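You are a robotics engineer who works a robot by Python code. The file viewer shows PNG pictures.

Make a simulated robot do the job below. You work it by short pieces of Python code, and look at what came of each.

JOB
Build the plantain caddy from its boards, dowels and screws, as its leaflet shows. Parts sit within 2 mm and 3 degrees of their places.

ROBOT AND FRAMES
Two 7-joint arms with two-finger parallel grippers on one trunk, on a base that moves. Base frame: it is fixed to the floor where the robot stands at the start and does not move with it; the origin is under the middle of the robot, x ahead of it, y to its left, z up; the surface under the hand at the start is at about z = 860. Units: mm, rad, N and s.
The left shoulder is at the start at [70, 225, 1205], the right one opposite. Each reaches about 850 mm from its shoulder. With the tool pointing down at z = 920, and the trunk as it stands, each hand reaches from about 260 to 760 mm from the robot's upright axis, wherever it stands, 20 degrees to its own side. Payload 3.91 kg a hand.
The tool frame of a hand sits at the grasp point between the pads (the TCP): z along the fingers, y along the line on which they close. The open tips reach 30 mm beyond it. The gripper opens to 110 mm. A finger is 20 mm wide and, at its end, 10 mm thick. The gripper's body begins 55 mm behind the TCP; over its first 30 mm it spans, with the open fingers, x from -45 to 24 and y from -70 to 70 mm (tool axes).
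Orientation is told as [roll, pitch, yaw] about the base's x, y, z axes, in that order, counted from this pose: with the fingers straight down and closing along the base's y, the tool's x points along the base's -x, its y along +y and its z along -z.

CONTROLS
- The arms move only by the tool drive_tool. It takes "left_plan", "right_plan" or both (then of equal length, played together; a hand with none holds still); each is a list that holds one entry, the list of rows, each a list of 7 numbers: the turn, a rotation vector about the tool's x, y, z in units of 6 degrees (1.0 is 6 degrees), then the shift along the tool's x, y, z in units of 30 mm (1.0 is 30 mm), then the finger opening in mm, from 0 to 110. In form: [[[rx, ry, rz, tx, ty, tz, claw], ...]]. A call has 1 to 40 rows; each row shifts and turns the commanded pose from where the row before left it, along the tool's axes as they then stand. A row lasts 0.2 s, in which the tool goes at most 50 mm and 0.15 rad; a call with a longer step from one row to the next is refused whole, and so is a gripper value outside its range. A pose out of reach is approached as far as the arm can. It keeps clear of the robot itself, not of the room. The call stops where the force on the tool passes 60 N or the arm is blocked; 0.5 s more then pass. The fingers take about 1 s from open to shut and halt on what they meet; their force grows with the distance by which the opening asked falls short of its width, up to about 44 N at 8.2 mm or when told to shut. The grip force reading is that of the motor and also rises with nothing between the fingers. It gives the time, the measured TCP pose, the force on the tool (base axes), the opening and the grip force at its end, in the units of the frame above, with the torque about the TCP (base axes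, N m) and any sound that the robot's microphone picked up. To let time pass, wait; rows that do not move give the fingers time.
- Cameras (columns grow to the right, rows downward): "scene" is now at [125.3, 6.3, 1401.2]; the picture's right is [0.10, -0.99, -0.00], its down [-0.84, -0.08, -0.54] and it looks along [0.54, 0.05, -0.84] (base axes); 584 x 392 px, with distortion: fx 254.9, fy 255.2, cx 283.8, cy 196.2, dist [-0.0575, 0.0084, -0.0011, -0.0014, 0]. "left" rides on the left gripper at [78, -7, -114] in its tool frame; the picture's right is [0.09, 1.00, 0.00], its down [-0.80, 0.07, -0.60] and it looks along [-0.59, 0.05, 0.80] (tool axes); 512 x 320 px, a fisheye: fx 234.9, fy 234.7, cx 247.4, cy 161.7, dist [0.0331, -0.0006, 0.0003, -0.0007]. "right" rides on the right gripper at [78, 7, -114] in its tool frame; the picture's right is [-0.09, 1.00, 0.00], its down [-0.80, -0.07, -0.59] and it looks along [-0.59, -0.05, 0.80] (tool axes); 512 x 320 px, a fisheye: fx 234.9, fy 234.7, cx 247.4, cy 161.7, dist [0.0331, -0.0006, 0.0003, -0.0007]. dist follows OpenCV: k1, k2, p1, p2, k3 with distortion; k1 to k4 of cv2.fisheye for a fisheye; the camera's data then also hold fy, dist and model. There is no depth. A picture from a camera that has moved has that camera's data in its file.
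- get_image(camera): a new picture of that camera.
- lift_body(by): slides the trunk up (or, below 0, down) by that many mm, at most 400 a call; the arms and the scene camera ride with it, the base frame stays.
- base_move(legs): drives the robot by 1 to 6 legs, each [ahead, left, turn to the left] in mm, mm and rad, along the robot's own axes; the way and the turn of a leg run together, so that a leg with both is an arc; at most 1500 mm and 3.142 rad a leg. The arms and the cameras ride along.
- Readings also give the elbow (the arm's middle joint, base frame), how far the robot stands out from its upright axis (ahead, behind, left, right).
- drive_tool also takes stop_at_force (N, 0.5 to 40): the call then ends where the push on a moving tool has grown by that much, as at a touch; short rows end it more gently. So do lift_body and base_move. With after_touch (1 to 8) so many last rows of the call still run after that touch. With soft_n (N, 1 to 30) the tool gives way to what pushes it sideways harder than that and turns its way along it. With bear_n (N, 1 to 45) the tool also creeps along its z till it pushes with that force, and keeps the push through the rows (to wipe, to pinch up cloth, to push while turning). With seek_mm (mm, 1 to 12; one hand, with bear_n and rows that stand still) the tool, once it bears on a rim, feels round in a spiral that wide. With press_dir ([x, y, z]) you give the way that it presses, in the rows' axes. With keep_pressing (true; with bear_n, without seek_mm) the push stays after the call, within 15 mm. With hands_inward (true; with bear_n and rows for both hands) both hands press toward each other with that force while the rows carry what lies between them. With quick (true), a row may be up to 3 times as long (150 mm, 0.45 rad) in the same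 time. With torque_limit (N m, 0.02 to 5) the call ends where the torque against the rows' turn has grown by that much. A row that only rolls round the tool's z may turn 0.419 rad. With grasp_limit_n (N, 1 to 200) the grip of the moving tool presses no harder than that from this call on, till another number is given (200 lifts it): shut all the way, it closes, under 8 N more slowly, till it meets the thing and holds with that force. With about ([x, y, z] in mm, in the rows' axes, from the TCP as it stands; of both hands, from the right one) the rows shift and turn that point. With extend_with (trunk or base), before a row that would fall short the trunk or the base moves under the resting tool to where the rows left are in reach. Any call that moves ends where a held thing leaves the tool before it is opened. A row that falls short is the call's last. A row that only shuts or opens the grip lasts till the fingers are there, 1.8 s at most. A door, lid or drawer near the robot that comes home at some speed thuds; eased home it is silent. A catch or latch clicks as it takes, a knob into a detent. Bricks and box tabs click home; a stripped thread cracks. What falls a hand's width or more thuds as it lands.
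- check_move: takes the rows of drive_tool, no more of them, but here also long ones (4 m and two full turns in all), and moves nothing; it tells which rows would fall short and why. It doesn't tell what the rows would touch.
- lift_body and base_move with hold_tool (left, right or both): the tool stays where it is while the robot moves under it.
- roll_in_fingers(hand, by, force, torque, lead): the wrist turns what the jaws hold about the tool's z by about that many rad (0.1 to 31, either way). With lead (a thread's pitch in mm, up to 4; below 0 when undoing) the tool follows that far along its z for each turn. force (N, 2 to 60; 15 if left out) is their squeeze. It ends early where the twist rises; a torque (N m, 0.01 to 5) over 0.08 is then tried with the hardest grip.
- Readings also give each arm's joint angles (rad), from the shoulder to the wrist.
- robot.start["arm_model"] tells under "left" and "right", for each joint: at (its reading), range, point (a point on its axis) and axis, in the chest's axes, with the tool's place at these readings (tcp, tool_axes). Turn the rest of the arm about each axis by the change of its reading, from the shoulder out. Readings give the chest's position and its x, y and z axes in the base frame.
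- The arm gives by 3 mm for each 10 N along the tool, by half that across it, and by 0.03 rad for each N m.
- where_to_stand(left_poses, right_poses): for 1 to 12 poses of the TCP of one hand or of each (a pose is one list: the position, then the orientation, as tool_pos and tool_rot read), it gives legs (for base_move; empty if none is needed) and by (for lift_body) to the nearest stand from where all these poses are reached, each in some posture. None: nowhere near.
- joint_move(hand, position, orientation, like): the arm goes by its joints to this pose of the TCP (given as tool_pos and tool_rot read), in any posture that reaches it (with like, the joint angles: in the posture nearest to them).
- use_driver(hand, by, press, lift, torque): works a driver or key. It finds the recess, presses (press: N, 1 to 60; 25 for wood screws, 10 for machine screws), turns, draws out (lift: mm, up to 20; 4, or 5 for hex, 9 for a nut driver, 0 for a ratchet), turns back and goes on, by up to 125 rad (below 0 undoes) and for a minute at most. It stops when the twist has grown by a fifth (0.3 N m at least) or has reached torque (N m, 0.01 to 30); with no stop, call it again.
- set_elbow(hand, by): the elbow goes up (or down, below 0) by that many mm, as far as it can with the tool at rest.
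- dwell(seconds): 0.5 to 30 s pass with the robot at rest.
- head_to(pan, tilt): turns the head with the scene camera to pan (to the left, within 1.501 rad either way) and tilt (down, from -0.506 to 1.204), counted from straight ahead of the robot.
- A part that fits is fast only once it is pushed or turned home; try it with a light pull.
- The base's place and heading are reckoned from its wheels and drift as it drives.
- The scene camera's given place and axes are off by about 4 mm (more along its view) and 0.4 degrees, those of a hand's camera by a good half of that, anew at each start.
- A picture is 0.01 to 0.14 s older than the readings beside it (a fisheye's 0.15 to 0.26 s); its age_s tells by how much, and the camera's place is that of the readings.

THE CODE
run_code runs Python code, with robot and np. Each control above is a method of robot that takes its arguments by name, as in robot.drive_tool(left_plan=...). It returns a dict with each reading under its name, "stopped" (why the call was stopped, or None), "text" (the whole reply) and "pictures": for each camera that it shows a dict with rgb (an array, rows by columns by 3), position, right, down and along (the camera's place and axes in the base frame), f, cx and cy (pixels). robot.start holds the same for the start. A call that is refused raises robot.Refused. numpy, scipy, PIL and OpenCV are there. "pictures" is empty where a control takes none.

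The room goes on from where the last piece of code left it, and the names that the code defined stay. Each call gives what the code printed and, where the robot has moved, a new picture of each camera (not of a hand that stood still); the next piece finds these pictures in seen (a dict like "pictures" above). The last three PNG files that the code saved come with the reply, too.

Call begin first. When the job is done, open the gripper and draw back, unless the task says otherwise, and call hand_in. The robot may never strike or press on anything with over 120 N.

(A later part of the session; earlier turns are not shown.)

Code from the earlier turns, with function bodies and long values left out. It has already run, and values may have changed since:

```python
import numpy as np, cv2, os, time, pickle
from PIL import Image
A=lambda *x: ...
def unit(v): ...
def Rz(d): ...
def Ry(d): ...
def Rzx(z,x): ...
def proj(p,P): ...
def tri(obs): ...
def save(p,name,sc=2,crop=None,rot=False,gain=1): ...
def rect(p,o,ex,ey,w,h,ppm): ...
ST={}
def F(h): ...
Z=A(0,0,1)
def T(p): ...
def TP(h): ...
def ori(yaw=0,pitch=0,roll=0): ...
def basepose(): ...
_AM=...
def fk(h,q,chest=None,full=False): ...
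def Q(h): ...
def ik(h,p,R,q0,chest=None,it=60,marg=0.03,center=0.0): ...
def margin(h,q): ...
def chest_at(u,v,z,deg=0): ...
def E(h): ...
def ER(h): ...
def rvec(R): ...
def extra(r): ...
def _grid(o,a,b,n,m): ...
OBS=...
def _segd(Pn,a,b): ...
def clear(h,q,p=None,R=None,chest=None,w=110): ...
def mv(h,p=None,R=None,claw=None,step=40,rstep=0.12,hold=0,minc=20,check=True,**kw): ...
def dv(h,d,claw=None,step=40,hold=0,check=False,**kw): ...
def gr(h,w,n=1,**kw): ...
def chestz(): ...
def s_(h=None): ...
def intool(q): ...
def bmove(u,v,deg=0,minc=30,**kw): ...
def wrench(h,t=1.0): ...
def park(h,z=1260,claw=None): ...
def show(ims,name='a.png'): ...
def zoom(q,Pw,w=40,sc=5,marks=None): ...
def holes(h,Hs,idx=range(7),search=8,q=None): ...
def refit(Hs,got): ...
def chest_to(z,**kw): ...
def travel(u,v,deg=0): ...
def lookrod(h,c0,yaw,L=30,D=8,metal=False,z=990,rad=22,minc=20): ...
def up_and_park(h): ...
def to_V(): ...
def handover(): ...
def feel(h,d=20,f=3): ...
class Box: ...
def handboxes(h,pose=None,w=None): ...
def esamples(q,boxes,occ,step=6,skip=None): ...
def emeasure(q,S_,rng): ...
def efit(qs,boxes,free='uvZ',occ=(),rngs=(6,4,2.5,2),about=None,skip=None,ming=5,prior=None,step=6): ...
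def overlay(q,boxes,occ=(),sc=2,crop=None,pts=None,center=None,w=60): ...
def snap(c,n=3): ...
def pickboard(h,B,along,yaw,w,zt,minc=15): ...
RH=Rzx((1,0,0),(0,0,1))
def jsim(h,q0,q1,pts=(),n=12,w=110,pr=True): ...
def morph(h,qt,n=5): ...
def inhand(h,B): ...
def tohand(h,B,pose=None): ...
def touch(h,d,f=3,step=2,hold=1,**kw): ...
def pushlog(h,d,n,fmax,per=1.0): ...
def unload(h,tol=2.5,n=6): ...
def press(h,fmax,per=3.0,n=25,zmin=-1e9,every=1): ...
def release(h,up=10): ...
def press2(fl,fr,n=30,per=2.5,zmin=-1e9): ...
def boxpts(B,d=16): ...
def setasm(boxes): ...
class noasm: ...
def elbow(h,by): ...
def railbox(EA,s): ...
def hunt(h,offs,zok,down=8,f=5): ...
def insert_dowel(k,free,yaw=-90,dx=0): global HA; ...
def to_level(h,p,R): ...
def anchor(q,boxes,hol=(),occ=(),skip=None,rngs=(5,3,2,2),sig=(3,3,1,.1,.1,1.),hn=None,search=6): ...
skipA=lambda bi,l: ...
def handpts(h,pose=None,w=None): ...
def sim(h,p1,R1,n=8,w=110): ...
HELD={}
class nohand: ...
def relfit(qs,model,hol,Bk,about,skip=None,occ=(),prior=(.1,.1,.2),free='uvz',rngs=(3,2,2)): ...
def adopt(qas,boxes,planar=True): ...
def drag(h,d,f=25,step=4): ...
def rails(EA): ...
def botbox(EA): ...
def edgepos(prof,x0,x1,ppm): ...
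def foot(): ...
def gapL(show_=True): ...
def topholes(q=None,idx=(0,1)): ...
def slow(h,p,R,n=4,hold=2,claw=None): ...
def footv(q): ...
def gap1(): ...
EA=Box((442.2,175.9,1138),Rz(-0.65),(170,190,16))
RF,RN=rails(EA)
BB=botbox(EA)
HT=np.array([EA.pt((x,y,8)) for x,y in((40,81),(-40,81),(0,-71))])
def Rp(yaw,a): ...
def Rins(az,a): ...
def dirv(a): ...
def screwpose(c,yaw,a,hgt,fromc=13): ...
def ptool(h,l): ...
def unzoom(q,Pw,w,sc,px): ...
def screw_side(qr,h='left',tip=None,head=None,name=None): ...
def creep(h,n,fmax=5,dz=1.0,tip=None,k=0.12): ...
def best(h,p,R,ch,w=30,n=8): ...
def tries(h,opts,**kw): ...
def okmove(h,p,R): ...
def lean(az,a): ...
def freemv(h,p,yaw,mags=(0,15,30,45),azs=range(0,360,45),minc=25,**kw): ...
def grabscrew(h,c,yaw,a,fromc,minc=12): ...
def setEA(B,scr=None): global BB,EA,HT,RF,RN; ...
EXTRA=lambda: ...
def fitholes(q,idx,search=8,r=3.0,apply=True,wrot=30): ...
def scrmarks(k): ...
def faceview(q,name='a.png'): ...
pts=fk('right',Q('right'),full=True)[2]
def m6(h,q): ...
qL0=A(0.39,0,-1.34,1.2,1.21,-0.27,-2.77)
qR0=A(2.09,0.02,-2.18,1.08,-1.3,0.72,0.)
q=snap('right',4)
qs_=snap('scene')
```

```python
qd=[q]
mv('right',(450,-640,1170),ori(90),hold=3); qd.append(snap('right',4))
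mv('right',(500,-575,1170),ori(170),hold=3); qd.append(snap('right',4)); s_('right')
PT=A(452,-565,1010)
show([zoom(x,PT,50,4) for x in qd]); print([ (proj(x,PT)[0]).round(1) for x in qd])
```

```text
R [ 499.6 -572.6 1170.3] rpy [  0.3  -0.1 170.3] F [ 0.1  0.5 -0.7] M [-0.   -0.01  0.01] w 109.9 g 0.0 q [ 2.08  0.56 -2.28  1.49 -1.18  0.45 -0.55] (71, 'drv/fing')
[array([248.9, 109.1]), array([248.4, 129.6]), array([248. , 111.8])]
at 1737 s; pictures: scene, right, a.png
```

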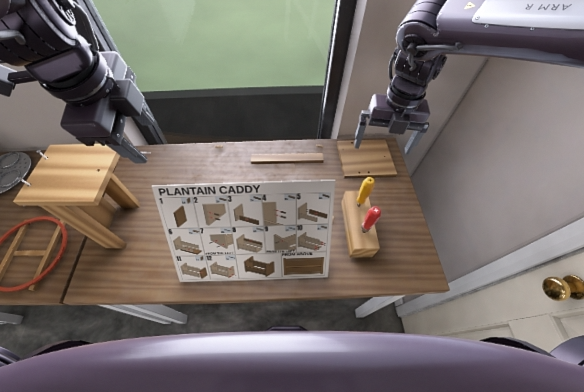

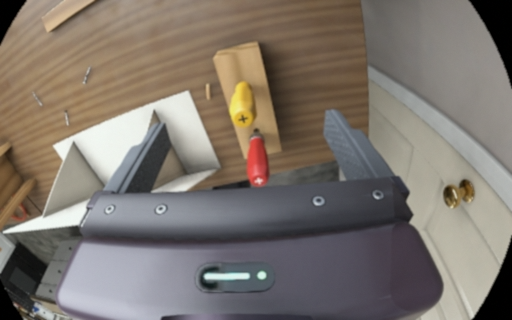

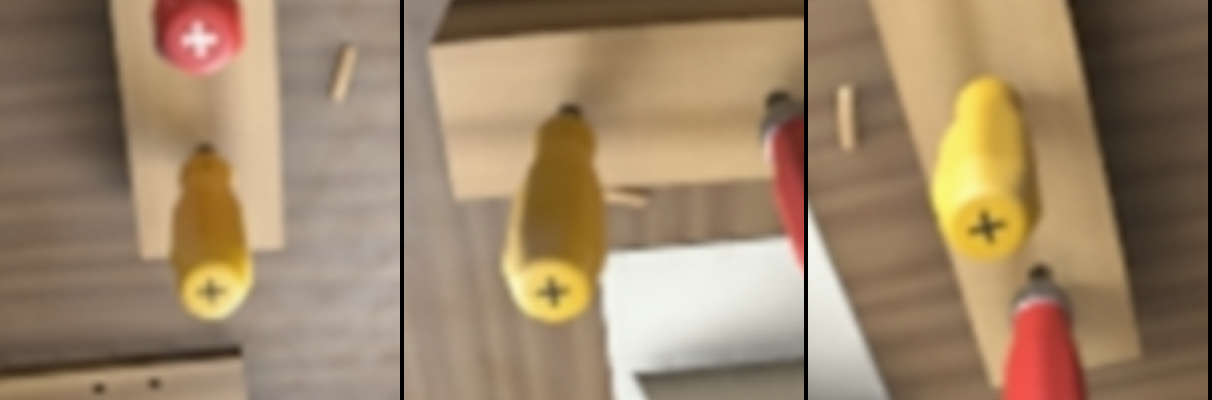

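```python
uz=lambda i,px: (qd[i],unzoom(qd[i],PT,50,4,px))
DT,e=tri([uz(0,(210,290)),uz(1,(148,291)),uz(2,(178,228))]); print('top',DT.round(1),e)
DH,e=tri([uz(0,(205,153)),uz(1,(165,115))]); print('hole',DH.round(1),e)
for nm,o in (('corner far-left',[uz(0,(282,247)),uz(1,(52,197))]),('corner far-right',[uz(0,(141,257)),uz(1,(30,46))])):
    X,e=tri(o); print(nm,X.round(1),e)
im=[]
for i in(1,2):
    x=qd[i]; d=DT-x['position']; d[2]=0; d=unit(d); ex=np.cross(d,Z); o=rect(x,DT-ex*30+Z*20,ex,-Z,60,190,4)
    for z in range(0,170,20): cv2.line(o,(0,(20+z)*4),(20,(20+z)*4),(0,255,0),1); cv2.putText(o,str(z),(22,(20+z)*4+4),0,.4,(0,255,0),1)
    im.append(o)
sc_=snap('scene'); d=DT-sc_['position']; d[2]=0; ex=np.cross(unit(d),Z); im.append(rect(sc_,DT-ex*30+Z*20,ex,-Z,60,190,4))
show(im)
```

```text
top [ 466.8 -562.6 1056.9] [0.83, 1.08, 0.52]
hole [ 464.8 -562.3  929.8] [0.54, 0.62]
corner far-left [ 517.5 -528.7  929.1] [0.39, 0.45]
corner far-right [ 514.7 -598.4  932.4] [0.13, 0.17]
at 1737 s; pictures: a.png
```

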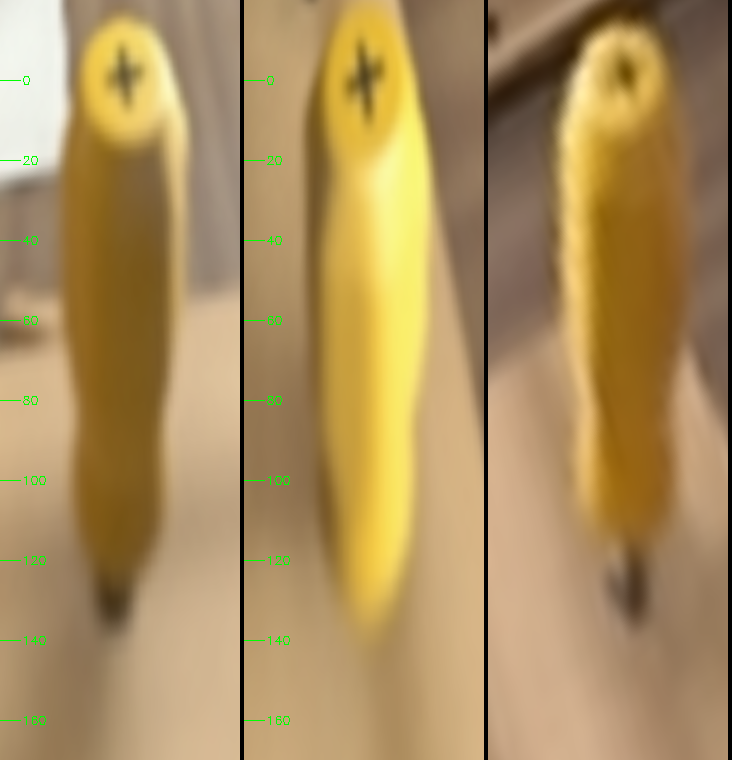

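```python
OBSD=OBS.pop('drv'); OBS['red']=_grid((376,-565,930),(0,10,0),(0,0,150),2,9)
RD=ori(180)
mv('right',(466.5,-562.5,1110),RD,claw=60,hold=3); q=snap('right',4)
X,e=tri([uz(0,(210,290)),uz(1,(148,291)),uz(2,(178,228))]); im0=zoom(q,DT,40,5,[DT,DT-A(0,0,40)])
mv('right',(466.3,-562.5,1015),RD,step=12,hold=3,minc=12); s_('right'); q=snap('right',4)
show([im0,zoom(q,E('right'),60,4,[DT-A(0,0,40)])])
```

```text
R [ 466.7 -561.7 1014.9] rpy [  0.4   0.2 179.8] F [-0.6 -0.2  0.3] M [-0.02 -0.01  0.01] w 59.6 g 0.1 q [ 1.7   0.6  -2.2   1.49 -1.03  0.14 -0.68] (41, 'red/body')
at 1740 s; pictures: scene, right, a.png
```

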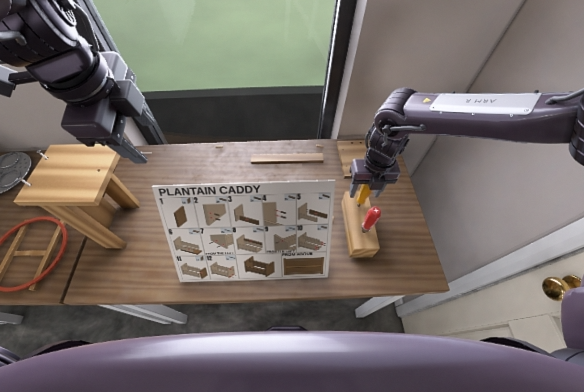

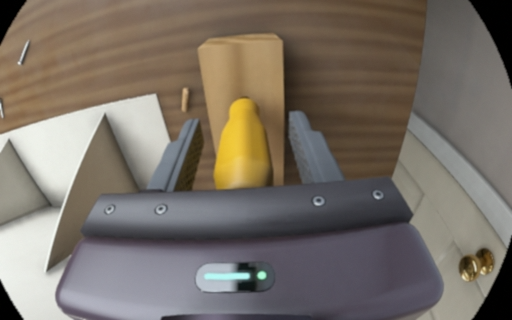

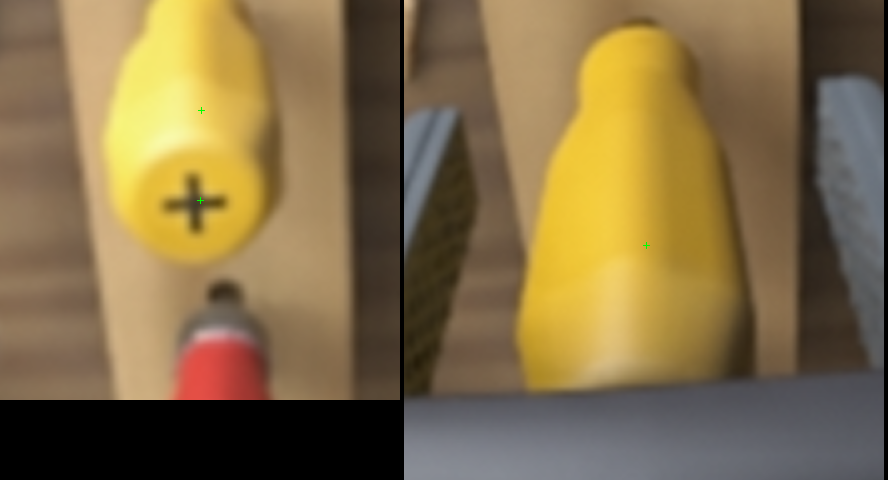

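```python
slow('right',E('right')+A(0,0.7,0),RD,n=1,hold=1)
s=touch('right',(0,0,-17),3,1); print(bool(s),TP('right')); dv('right',(0,0,0.8),hold=1)
gr('right',0,1,grasp_limit_n=200); s_('right'); PD=E('right'); BD=basepose(); qblock=snap('right',4)
for i in range(3):
    slow('right',E('right')+A(0.2,0,12),RD,n=4); print(TP('right').round(1),T(F('right')).round(1),T(ST['right_moment']))
save(snap('right',3),'a.png',2.5,crop=(100,0,400,200))
```

```text
True [ 466.7  -562.56 1000.4 ]
R [ 466.4 -561.8 1002.5] rpy [  -0.1    0.  -179.8] F [0.2 0.1 1.8] M [-0.02 -0.04  0.01] w 26.3 g 44.3 q [ 1.67  0.59 -2.2   1.47 -1.    0.13 -0.69] (41, 'red/body')
[ 464.7 -561.8 1013.6] [-0.6 -0.  -1. ] [ 0.   -0.03  0.  ]
[ 465.2 -561.1 1025.5] [-0.1 -0.2 -0.6] [-0.01 -0.03  0.  ]
[ 466.6 -563.3 1038.1] [-0.9 -0.2 -0.6] [-0.01  0.05 -0.03]
at 1750 s; pictures: scene, right, a.png
```

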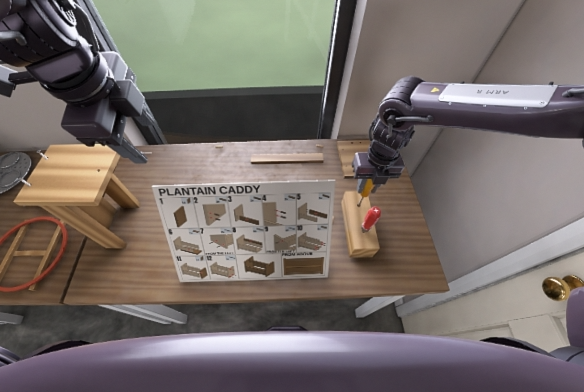

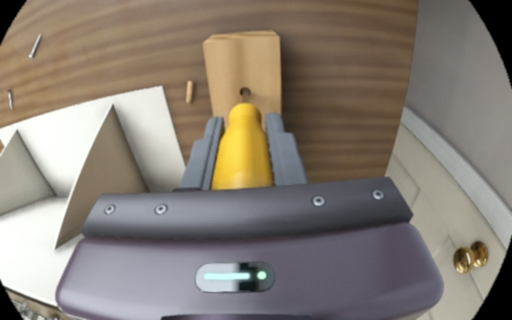

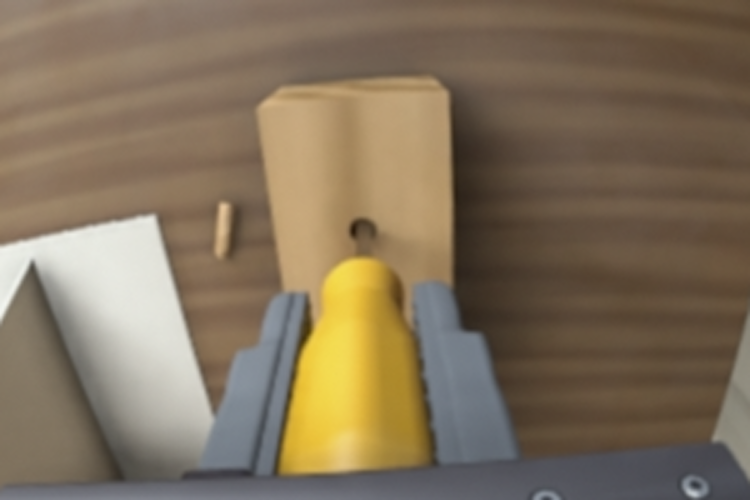

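```python
for i in range(3):
    slow('right',E('right')+A(0.1,0,15),RD,n=4); print(TP('right').round(1),T(F('right')).round(1))
q=snap('right',4); im0=zoom(q,DH,40,5,[DH,ptool('right',(0,0,130))])
show([im0]); save(snap('scene'),'b.png',5,crop=(320,140,420,260))
```

```text
[ 465.9 -561.1 1051.5] [ 0.5  0.1 -0.9]
[ 466.4 -562.3 1067.4] [ 0.8 -0.7 -0.2]
[ 465.7 -562.7 1083.5] [-0.3 -0.1  0.5]
at 1754 s; pictures: scene, right, a.png, b.png
```

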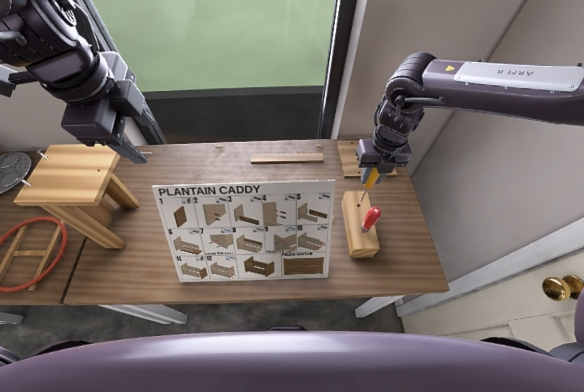

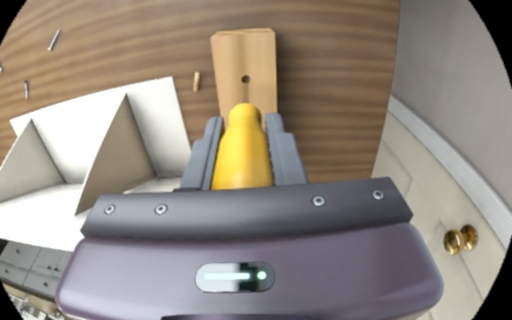

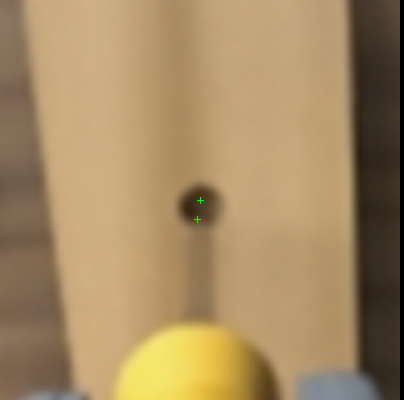

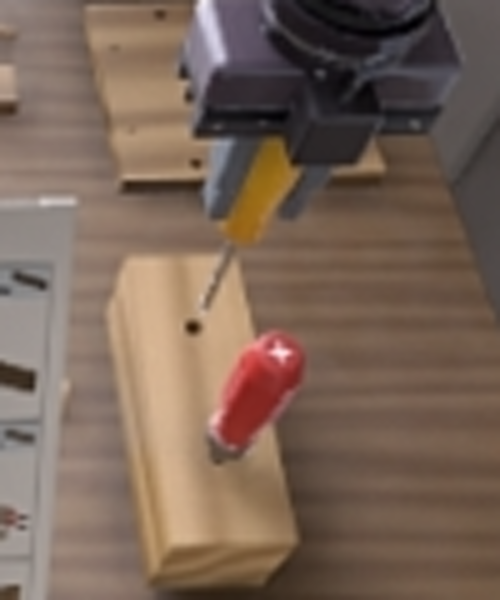

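```python
dv('right',(22,0,0),step=10,hold=2); s=touch('right',(0,0,-35),2.5,1.2); print(bool(s),TP('right')); DL=TP('right')[2]-930; print('tip ahead of TCP',DL)
dv('right',(0,0,40),step=15)
HELD['right']=Box((0,0,40),np.eye(3),(20,20,190))
mv('right',(490,-565,1300),RD); s_('right')
mv('right',(400,-545,1330),Ry(-8)@ori(130)); s_('right'); print(chestz())
```

```text
True [ 489.1  -562.04 1066.3 ]
tip ahead of TCP 136.29999999999995
R [ 487.7 -564.1 1299.1] rpy [  -0.1   -0.1 -180. ] F [ 0.6  0.5 -0.3] M [ 0.04 -0.02  0.01] w 26.3 g 44.4 q [ 2.35  0.5  -2.31  1.48 -1.34  0.7  -0.78] (181, 'leaf/fing')
R [ 399.5 -546.1 1330.6] rpy [ -6.    5.  129.7] F [-0.4  0.6 -0.5] M [-0.03  0.01  0.02] w 26.3 g 43.9 q [ 2.58  0.73 -2.19  1.96 -1.36  0.57  0.39] (140, 'wall/upper')
1403.6
at 1764 s; pictures: scene, right
```

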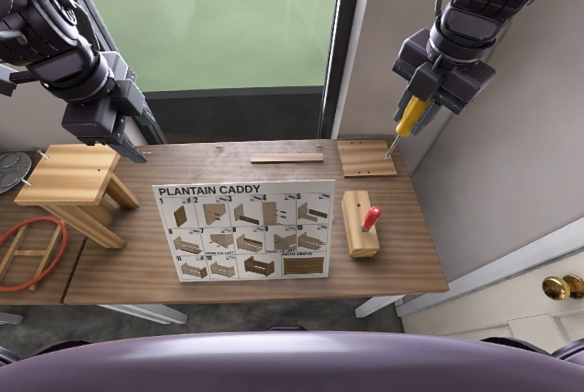

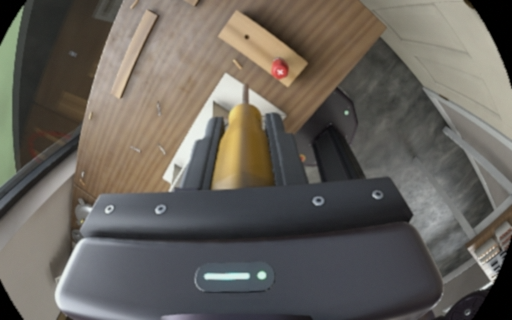

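```python
OBS.pop('red'); OBS['drv']=OBSD
_clear0=globals().get('_clear0',clear); DRV={'on':True}
def clear(h,q,p=None,R=None,chest=None,w=110):
    b=_clear0(h,q,p,R,chest,w)
    if h=='right' and DRV['on']:
        if p is None: p,R=fk(h,q,chest)
        for k,Pn in OBS.items():
            d=round(float(_segd(Pn,p,p+R[:,2]*137).min()-4))
            if d<b[0]: b=(d,k+'/driver')
    return b
chest_to(1440); travel(-125,225); bmove(-125,225,15); s_(); print(chestz())
save(snap('scene'),'a.png',2)
```

```text
base [-129.     -7.36    0.07] None
base [-123.91  221.83    0.13] None
base [-128.97  226.5    15.42] None
L [ 222.3  566.8 1358.6] rpy [ 14.8   0.  -74.5] F [-0.9 -0.1  0.2] M [ 0.04 -0.01  0.01] w 60.1 g 0.0 q [ 2.61  0.95 -2.12  2.17 -1.42  0.41  1.13] (353, 'nb/fing')
R [ 368.8  150.2 1368.2] rpy [ -6.    5.1 145.7] F [ 0.3  0.3 -0.9] M [0.   0.   0.02] w 26.3 g 43.6 q [ 2.58  0.73 -2.18  1.96 -1.36  0.57  0.38] (86, 'asm/driver')
1438.7
at 1773 s; pictures: scene, right, left, a.png
```

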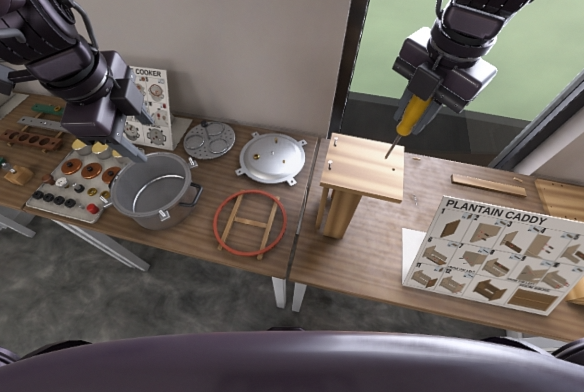

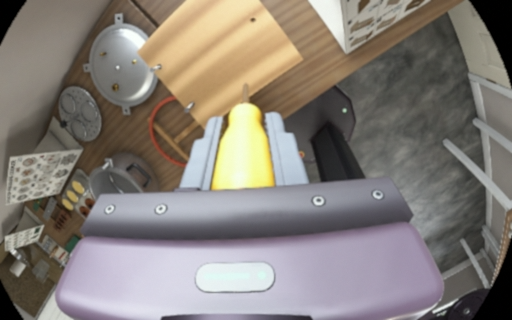

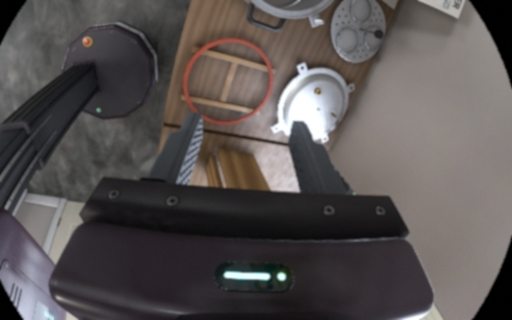

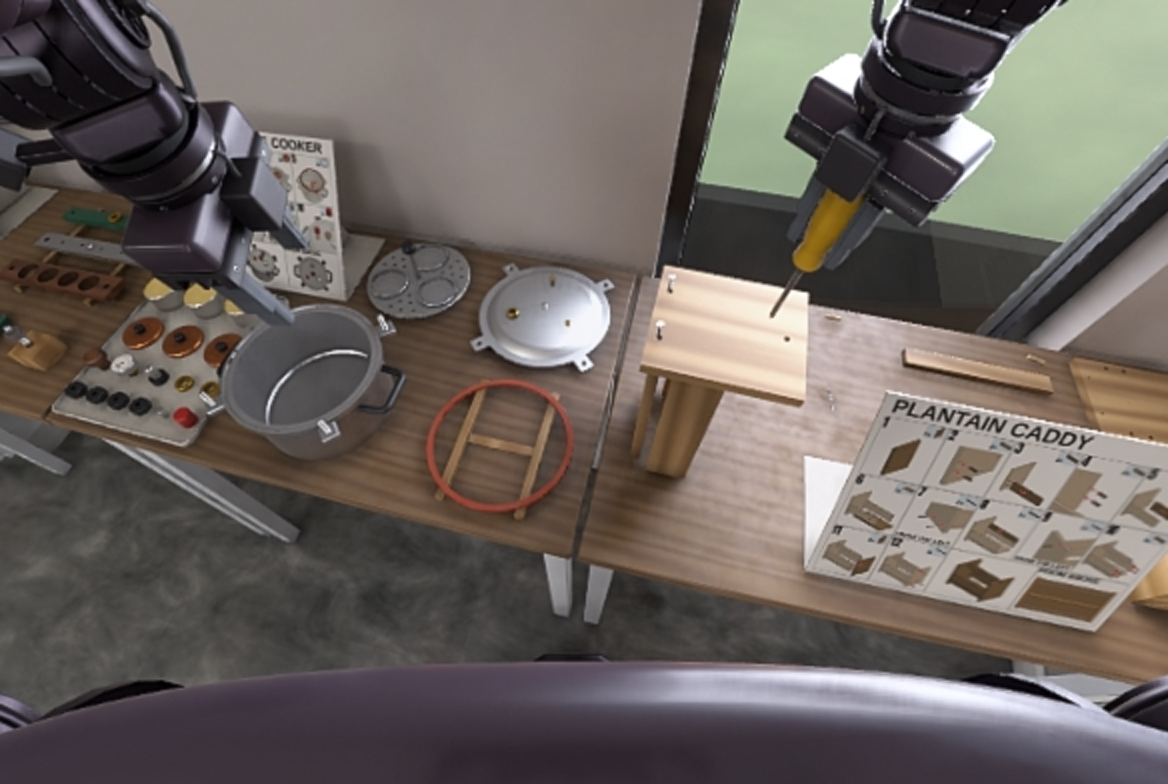

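```python
mv('right',(440,185,1345),ori(100),hold=3); s_('right'); qa=snap('right',4)
mv('right',(400,185,1345),ori(180),hold=3); s_('right'); qb=snap('right',4)
for x in(qa,qb): x['occ']=x['occ']+[Box(x['tool'][0]+x['tool'][1]@A(0,0,0),x['tool'][1],(32,32,110)),Box(x['tool'][0]+x['tool'][1]@A(0,0,95),x['tool'][1],(8,8,90))]
B,=efit([qa,qb],[EA],rngs=(14,9,5,3,2)); setEA(B); print(EA)
for x in(qa,qb): fitholes(x,(2,),apply=False)
Image.fromarray(np.vstack([overlay(x,[EA],sc=2.5,pts=np.r_[HT,HT[:2]+A(0,0,24)],crop=(60,0,452,190)) for x in(qa,qb)])).save('a.png')
```

```text
R [ 441.   183.7 1344.6] rpy [  0.   -0.2 100.1] F [ 0.1 -0.1 -0.1] M [-0.01 -0.01 -0.03] w 26.3 g 43.9 q [ 2.38  0.45 -2.28  1.52 -1.33  0.72  0.99] (60, 'asm/driver')
R [ 398.9  183.5 1344.2] rpy [  0.2   0.1 180. ] F [-0.1  0.8 -1.3] M [-0.   -0.01  0.03] w 26.3 g 44.0 q [ 2.5   0.48 -2.33  1.73 -1.23  0.74 -0.24] (59, 'asm/driver')
fit shift [2.49 4.35 0.  ] turn deg [ 0.    0.   -0.13] n 127 med px 0.18
Box([ 443.1  181.1 1138. ], rot [ 0.   0.  -0.8])
holes {2: [1.3, -0.4]}
holes {2: [-1.3, -0.3]}
at 1779 s; pictures: scene, right, a.png
```

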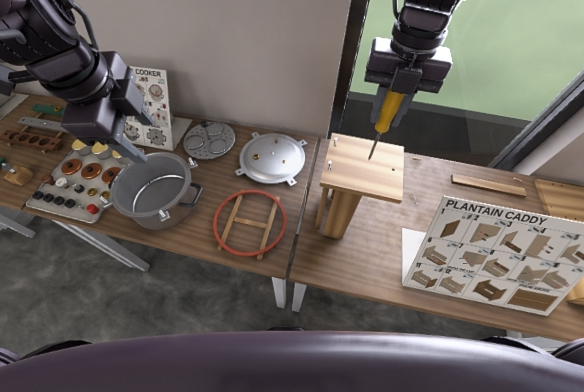

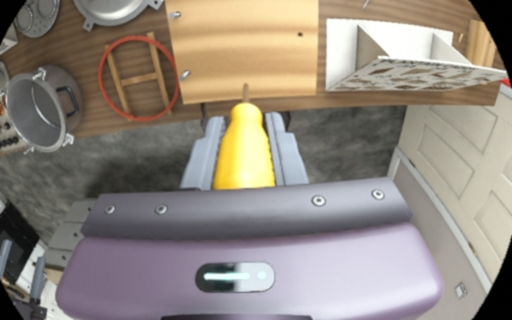

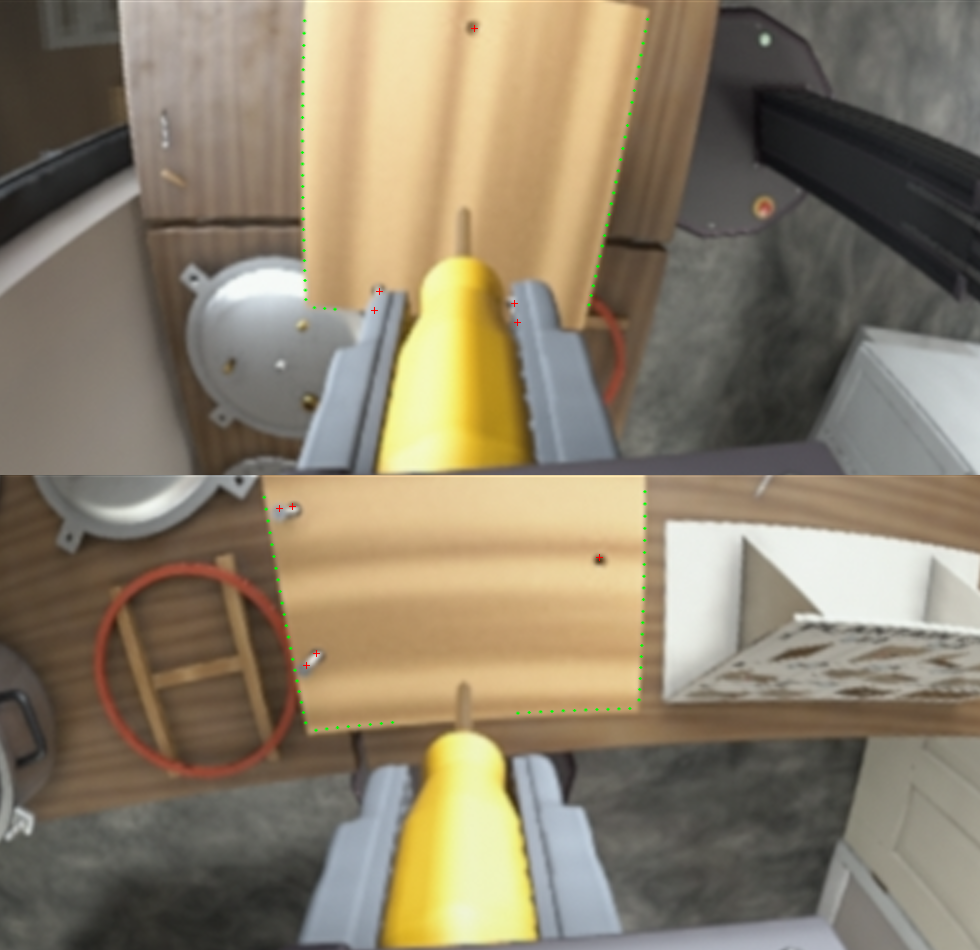

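```python
mv('left',(280,470,1230),ori(-160),claw=40); mv('left',(330,380,1130),Rzx((0.62,-0.55,-0.5),(0,0,1))); s_('left')
elbow('left',-110); elbow('left',-110); elbow('left',-60)
mv('left',(300,340,1075),Rz(-0.8)@RH); s_('left')
mv('left',(305,263,1058),Rz(-0.8)@RH,step=15,hold=3); s_('left')
ql=snap('left',4); Image.fromarray(overlay(ql,[EA,RF,RN,BB],sc=4,crop=(190,0,470,190))).save('a.png')
```

```text
L [ 331.   377.7 1129.2] rpy [  0.1  59.  138.5] F [ 0.5 -0.3  0.4] M [0.02 0.03 0.02] w 39.9 g 0.1 q [ 1.51  0.88 -2.15  2.02  0.06 -0.22 -1.79] (61, 'asm/fing')
elbow [ -48.  721. 1308.] [ 0.78  0.95 -1.27  2.02 -0.34 -0.25 -2.07] 
elbow [ -99.  638. 1195.] [ 0.2   0.61 -0.5   1.99 -0.77 -0.39 -2.39] 
elbow [-100.  480. 1138.] [ 0.01  0.04 -0.02  1.93 -1.21 -0.67 -2.72] 
L [ 298.8  340.5 1074.7] rpy [172.6  89.9  -8.2] F [ 0.   0.1 -0.1] M [ 0.03 -0.01  0.04] w 39.9 g 0.0 q [-0.18  0.31 -0.95  1.76  0.71  0.12 -3.02] (61, 'asm/fing')
L [ 306.8  264.1 1058.8] rpy [171.   89.8 -10. ] F [ 0.9 -0.5  0.6] M [0.02 0.04 0.03] w 39.9 g 0.0 q [-0.07  0.13 -1.14  1.54  0.87  0.13 -3.01] (30, 'asm/fing')
at 1795 s; pictures: scene, left, a.png
```

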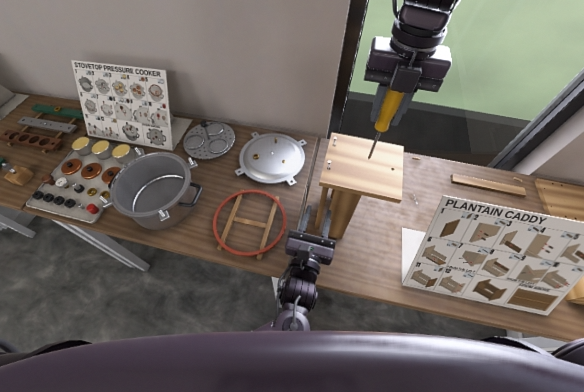

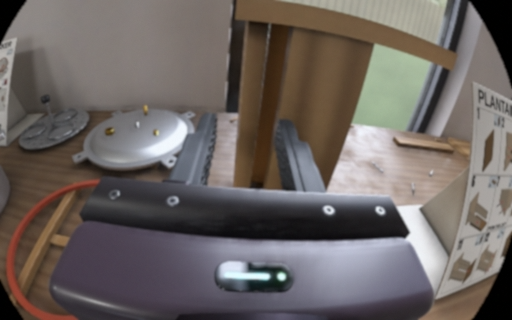

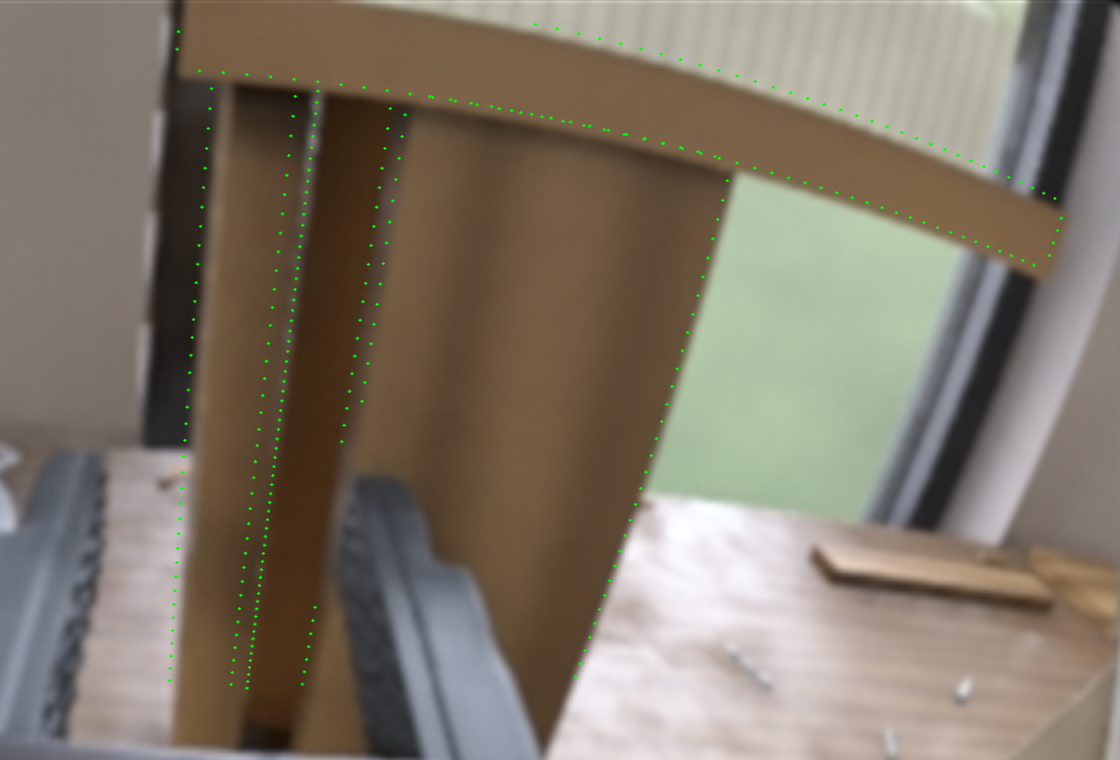

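```python
elbow('left',70); gr('left',22,3); mv('left',(322,260.5,1058),Rz(-0.8)@RH,step=8,hold=3,minc=5); s_('left')
def near(show_=True,xb=-62):
    """local y of things at the near side, from the left camera"""
    ql=snap('left',5); ey=EA.R[:,1]
    def strip(x,z0): return rect(ql,EA.pt((x,110,z0)),-ey,(0,0,-1),70,70,10)
    iA=strip(-85,8); iB=strip(xb,-8); iR=strip(-81,-8)
    a=np.mean([110-edgepos(iA[r-10:r+10].mean(0),9,21,10)[0] for r in(100,130)]); x0=110-a
    b=[110-edgepos(iB[r-25:r+25].mean(0),x0+3.5,x0+12.5,10)[0] for r in(90,200,350)]
    bi=[110-edgepos(iB[r-25:r+25].mean(0),110-b[0]+13,110-b[0]+19,10)[0] for r in(90,200,350)]
    t=((ql['tool'][0]-EA.c)@EA.R); cm=((ql['position']-EA.c)@EA.R)
    print('corner %.1f'%a,'outer',np.round(A(b)+95-a,1),'inner',np.round(A(bi)+95-a,1),'tcp',np.round(t+A(0,95-a,0),1),'cam y %.1f'%(cm[1]+95-a))
    for im,ys in((iA,[a]),(iB,[b[0],bi[0]]),(iR,[a-40])):
        for y in ys: cv2.line(im,(int((110-y)*10),0),(int((110-y)*10),40),(0,255,0),2)
    if show_: show([np.clip(i[::2,::2]*1.5,0,255).astype(np.uint8) for i in(iA,iB,iR)])
    return t+A(0,95-a,0),b[0]+95-a
near(xb=-64.6)
```

```text
elbow [  10.  527. 1173.] [ 0.52  0.16 -1.93  1.41  1.46 -0.42 -2.64] left hand out of reach, approached as far as the arm can: ro
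L [ 321.   261.8 1058.6] rpy [-176.7   89.9    2.5] F [ 0.4 -0.1  0.1] M [ 0.    0.   -0.04] w 22.1 g 0.0 q [ 0.48  0.15 -1.84  1.38  1.38 -0.37 -2.63] (15, 'asm/fing')
corner 93.9 outer [87.  87.  87.2] inner [68.1 68.2 68.4] tcp [-122.7   79.3  -80.3] cam y 85.7
at 1799 s; pictures: scene, left, a.png
```

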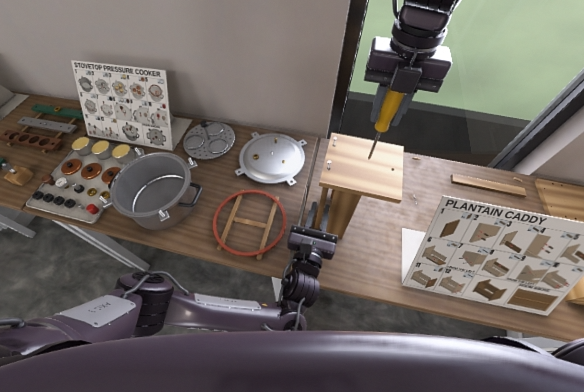

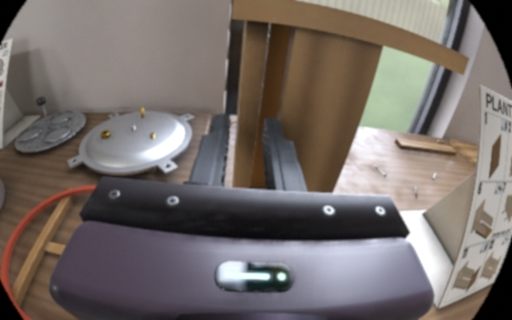

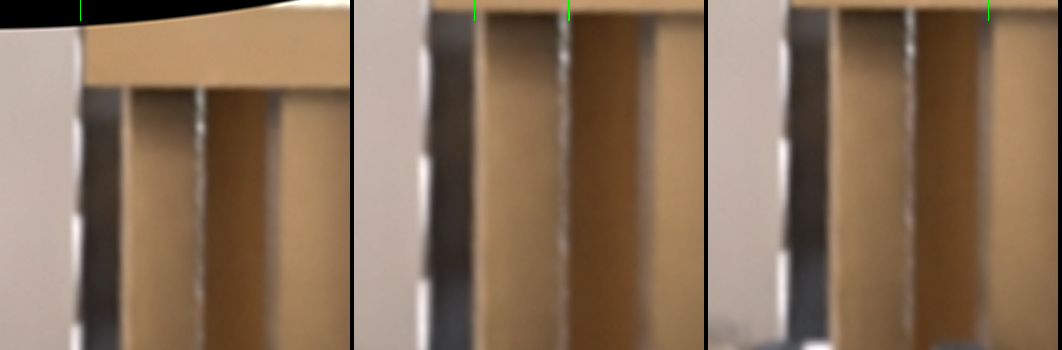

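```python
def RP(a,yaw=None): return Rz(np.degrees(rvec(EA.R))[2] if yaw is None else yaw)@Rzx((np.cos(np.radians(a)),0,-np.sin(np.radians(a))),Z)
p0=E('left')
mv('left',(318,p0[1],950),RP(14),step=15,hold=3,minc=5); s_('left'); print(T(ST['left_elbow']).round(),chestz())
ql=snap('left',5); Image.fromarray(overlay(ql,[EA,RF,RN,BB],sc=4,crop=(170,0,420,190))).save('a.png')
```

```text
L [316.9 260.9 949.9] rpy [   0.8   75.8 -180. ] F [ 0.4 -0.4 -0.6] M [-0.03  0.01  0.  ] w 22.1 g 0.1 q [ 0.35  0.11 -1.7   1.15  1.11 -0.38 -2.46] (17, 'asm/fing')
[ -27.  500. 1156.] 1438.4
at 1802 s; pictures: scene, left, a.png
```

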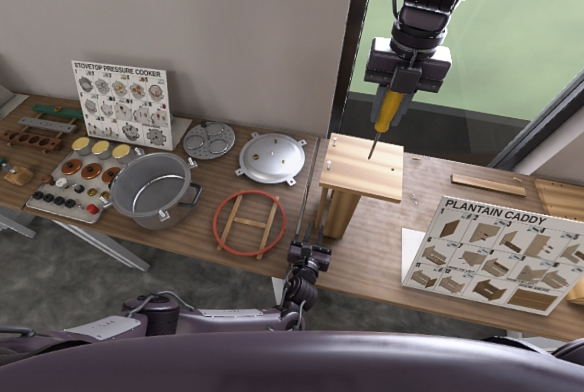

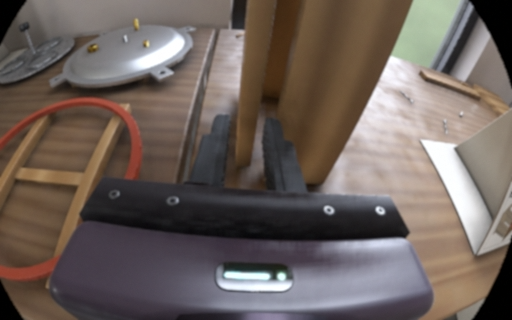

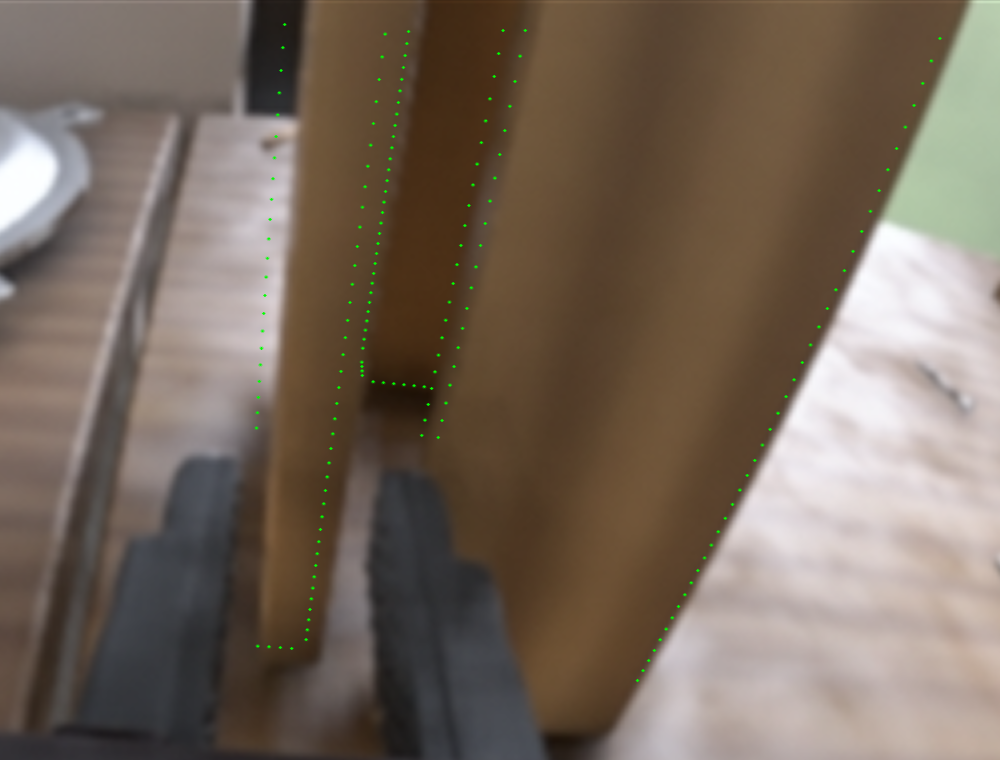

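```python
def low(show_=True,xb=-62,zs=(985,960,935)):
    ql=snap('left',5); ey=EA.R[:,1]; ex=EA.R[:,0]
    def strip(x): return rect(ql,EA.pt((x,110,1010-1138)),-ey,(0,0,-1),140,160,5)
    iB=strip(xb); iR=strip(-81); rw=[int((1010-z)*5) for z in zs]
    rr=[110-edgepos(iR[r-15:r+15].mean(0),113,127,5)[0] for r in rw]; rl=[110-edgepos(iR[r-15:r+15].mean(0),110-rr[0]-64-1.8,110-rr[0]-64+2.5,5)[0] for r in rw[:2]]
    bo=[110-edgepos(iB[r-15:r+15].mean(0),16,31,5)[0] for r in rw]; bi=[110-edgepos(iB[r-15:r+15].mean(0),110-bo[0]+13.5,110-bo[0]+18,5)[0] for r in rw]
    t=((ql['tool'][0]-EA.c)@EA.R); cm=((ql['position']-EA.c)@EA.R)
    print('rail right',np.round(rr,1),'left',np.round(rl,1),'board outer',np.round(bo,1),'inner',np.round(bi,1),'tcp',t.round(1),'cam',cm.round(1))
    iT=rect(ql,EA.pt((-30,110,-278)),-ey,-ex,140,70,5)
    if show_:
        for x in(-62,-81): cv2.line(iT,(0,(-30-x)*5),(700,(-30-x)*5),(0,160,0),1)
        g=lambda i:np.clip(i*1.6,0,255).astype(np.uint8)
        show([g(iB[:,:330]),g(iR[:,200:]),g(iT[:,60:])])
    return ql
ql=low(xb=-64.6)
```

```text
rail right [-11.3 -11.  -10.8] left [53.6 54. ] board outer [85.6 85.7 90.7] inner [67.9 67.9 69. ] tcp [-127.1   78.7 -188.9] cam [-219.7   85.2  -86.3]
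at 1802 s; pictures: a.png
```

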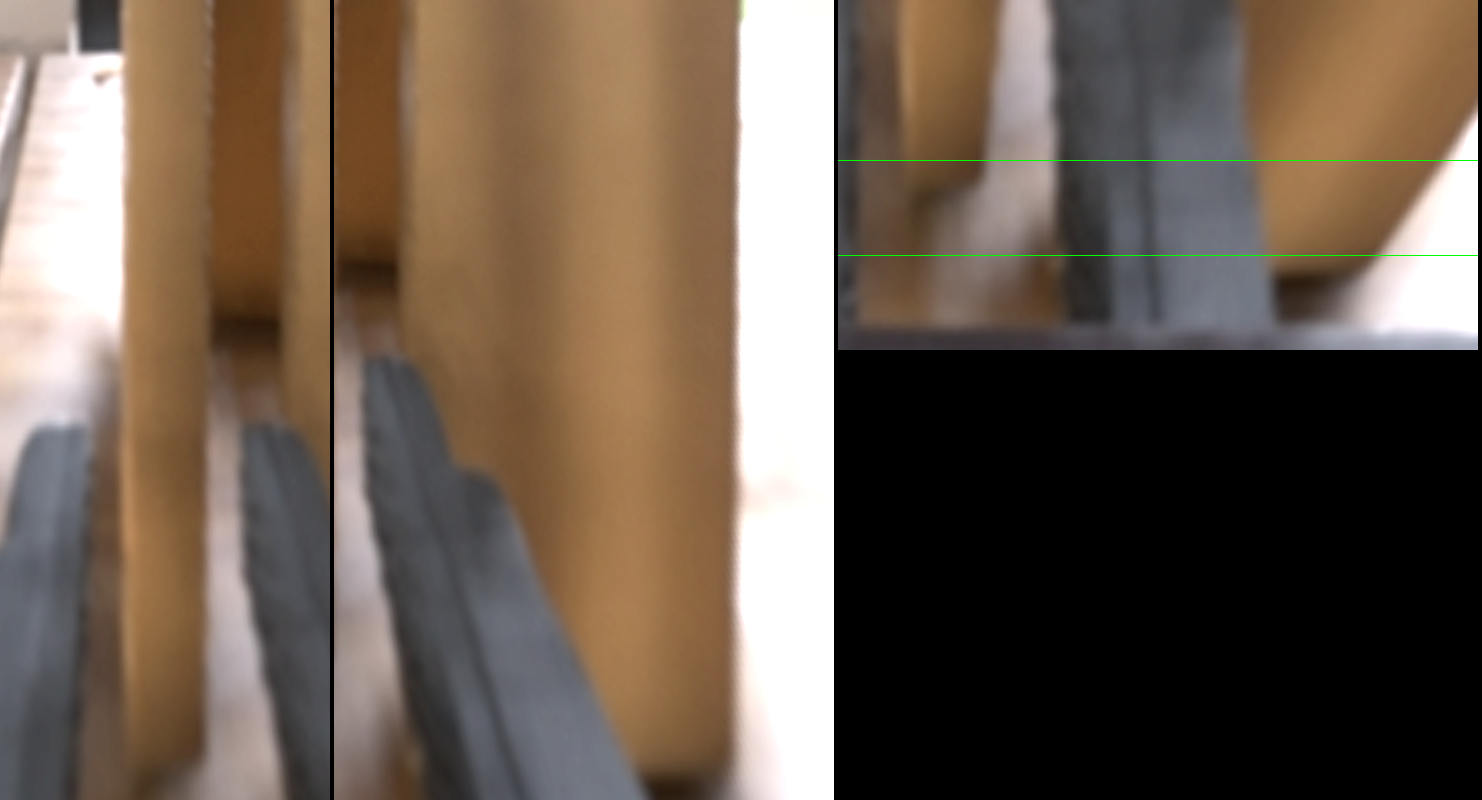

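```python
ex=EA.R[:,0]; ey=EA.R[:,1]; RL=ER('left')
slow('left',E('left')+ex*24,RL,n=10,hold=3); ql=low(False,xb=-66); im0=zoom(intool(ql),(0,0,25),45,5)
slow('left',E('left')+ex*15.5,RL,n=8,hold=3); s_('left'); ql=low(False,xb=-66); show([im0,zoom(intool(ql),(0,0,25),45,5)])
```

```text
rail right [-11.5 -11.2 -11.1] left [53.1 53.5] board outer [84.5 84.5 83.2] inner [67.8 67.9 68.2] tcp [-102.8   77.3 -188.6] cam [-195.5   83.9  -86.2]
L [356.3 261.1 949.2] rpy [  0.7  76.1 179.9] F [-0.4  0.3 -0.2] M [ 0.01 -0.01 -0.01] w 22.1 g 0.0 q [ 0.39  0.05 -1.66  1.05  1.02 -0.38 -2.41] (0, 'asm/fing')
rail right [-10.9 -10.6 -10.5] left [53.9 54. ] board outer [85.4 85.4 84.4] inner [68.9 69.  69.2] tcp [ -87.6   78.2 -189.1] cam [-180.3   84.8  -86.7]
at 1807 s; pictures: scene, left, a.png
```

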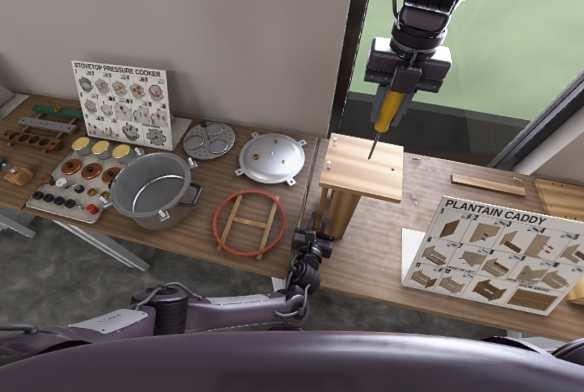

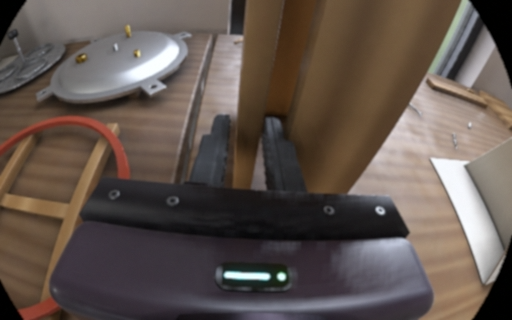

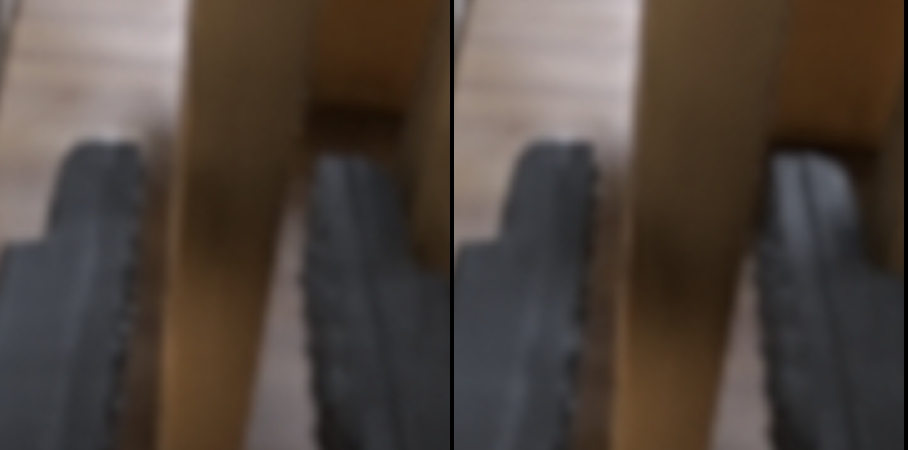

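```python
gr('left',0); s_('left'); ql=low(False,xb=-66)
slow('left',E('left')+ex*2.2+ey*2.4,RL,n=5,hold=3); s_('left'); print(wrench('left',1)); ql=low(True,xb=-64)
```

```text
L [356.3 260.7 949.3] rpy [  0.6  76.  179.9] F [-0.5 -0.2 -0.4] M [ 0.02 -0.05  0.04] w 15.7 g 43.9 q [ 0.39  0.05 -1.66  1.05  1.02 -0.38 -2.41] (0, 'asm/fing')
rail right [-10.5 -10.3 -10.2] left [54.1 54.2] board outer [85.8 85.8 86.7] inner [69.8 70.2 71.1] tcp [ -87.6   78.  -189. ] cam [-180.2   84.5  -86.5]
L [358.9 262.6 950.4] rpy [  0.3  75.9 179.6] F [-0.8 -0.1  0.4] M [-0.05 -0.22 -0.13] w 15.7 g 44.1 q [ 0.39  0.06 -1.65  1.05  1.01 -0.38 -2.4 ] (0, 'asm/fing')
(array([ 1.31, -0.14,  1.2 ]), array([0.08, 0.4 , 0.01]))
rail right [-10.3 -10.2 -10. ] left [54.6 54.6] board outer [88.1 88.1 89.4] inner [71.5 72.8 73.5] tcp [ -84.8   80.3 -188.8] cam [-177.4   86.7  -86.2]
at 1810 s; pictures: scene, left, a.png
```

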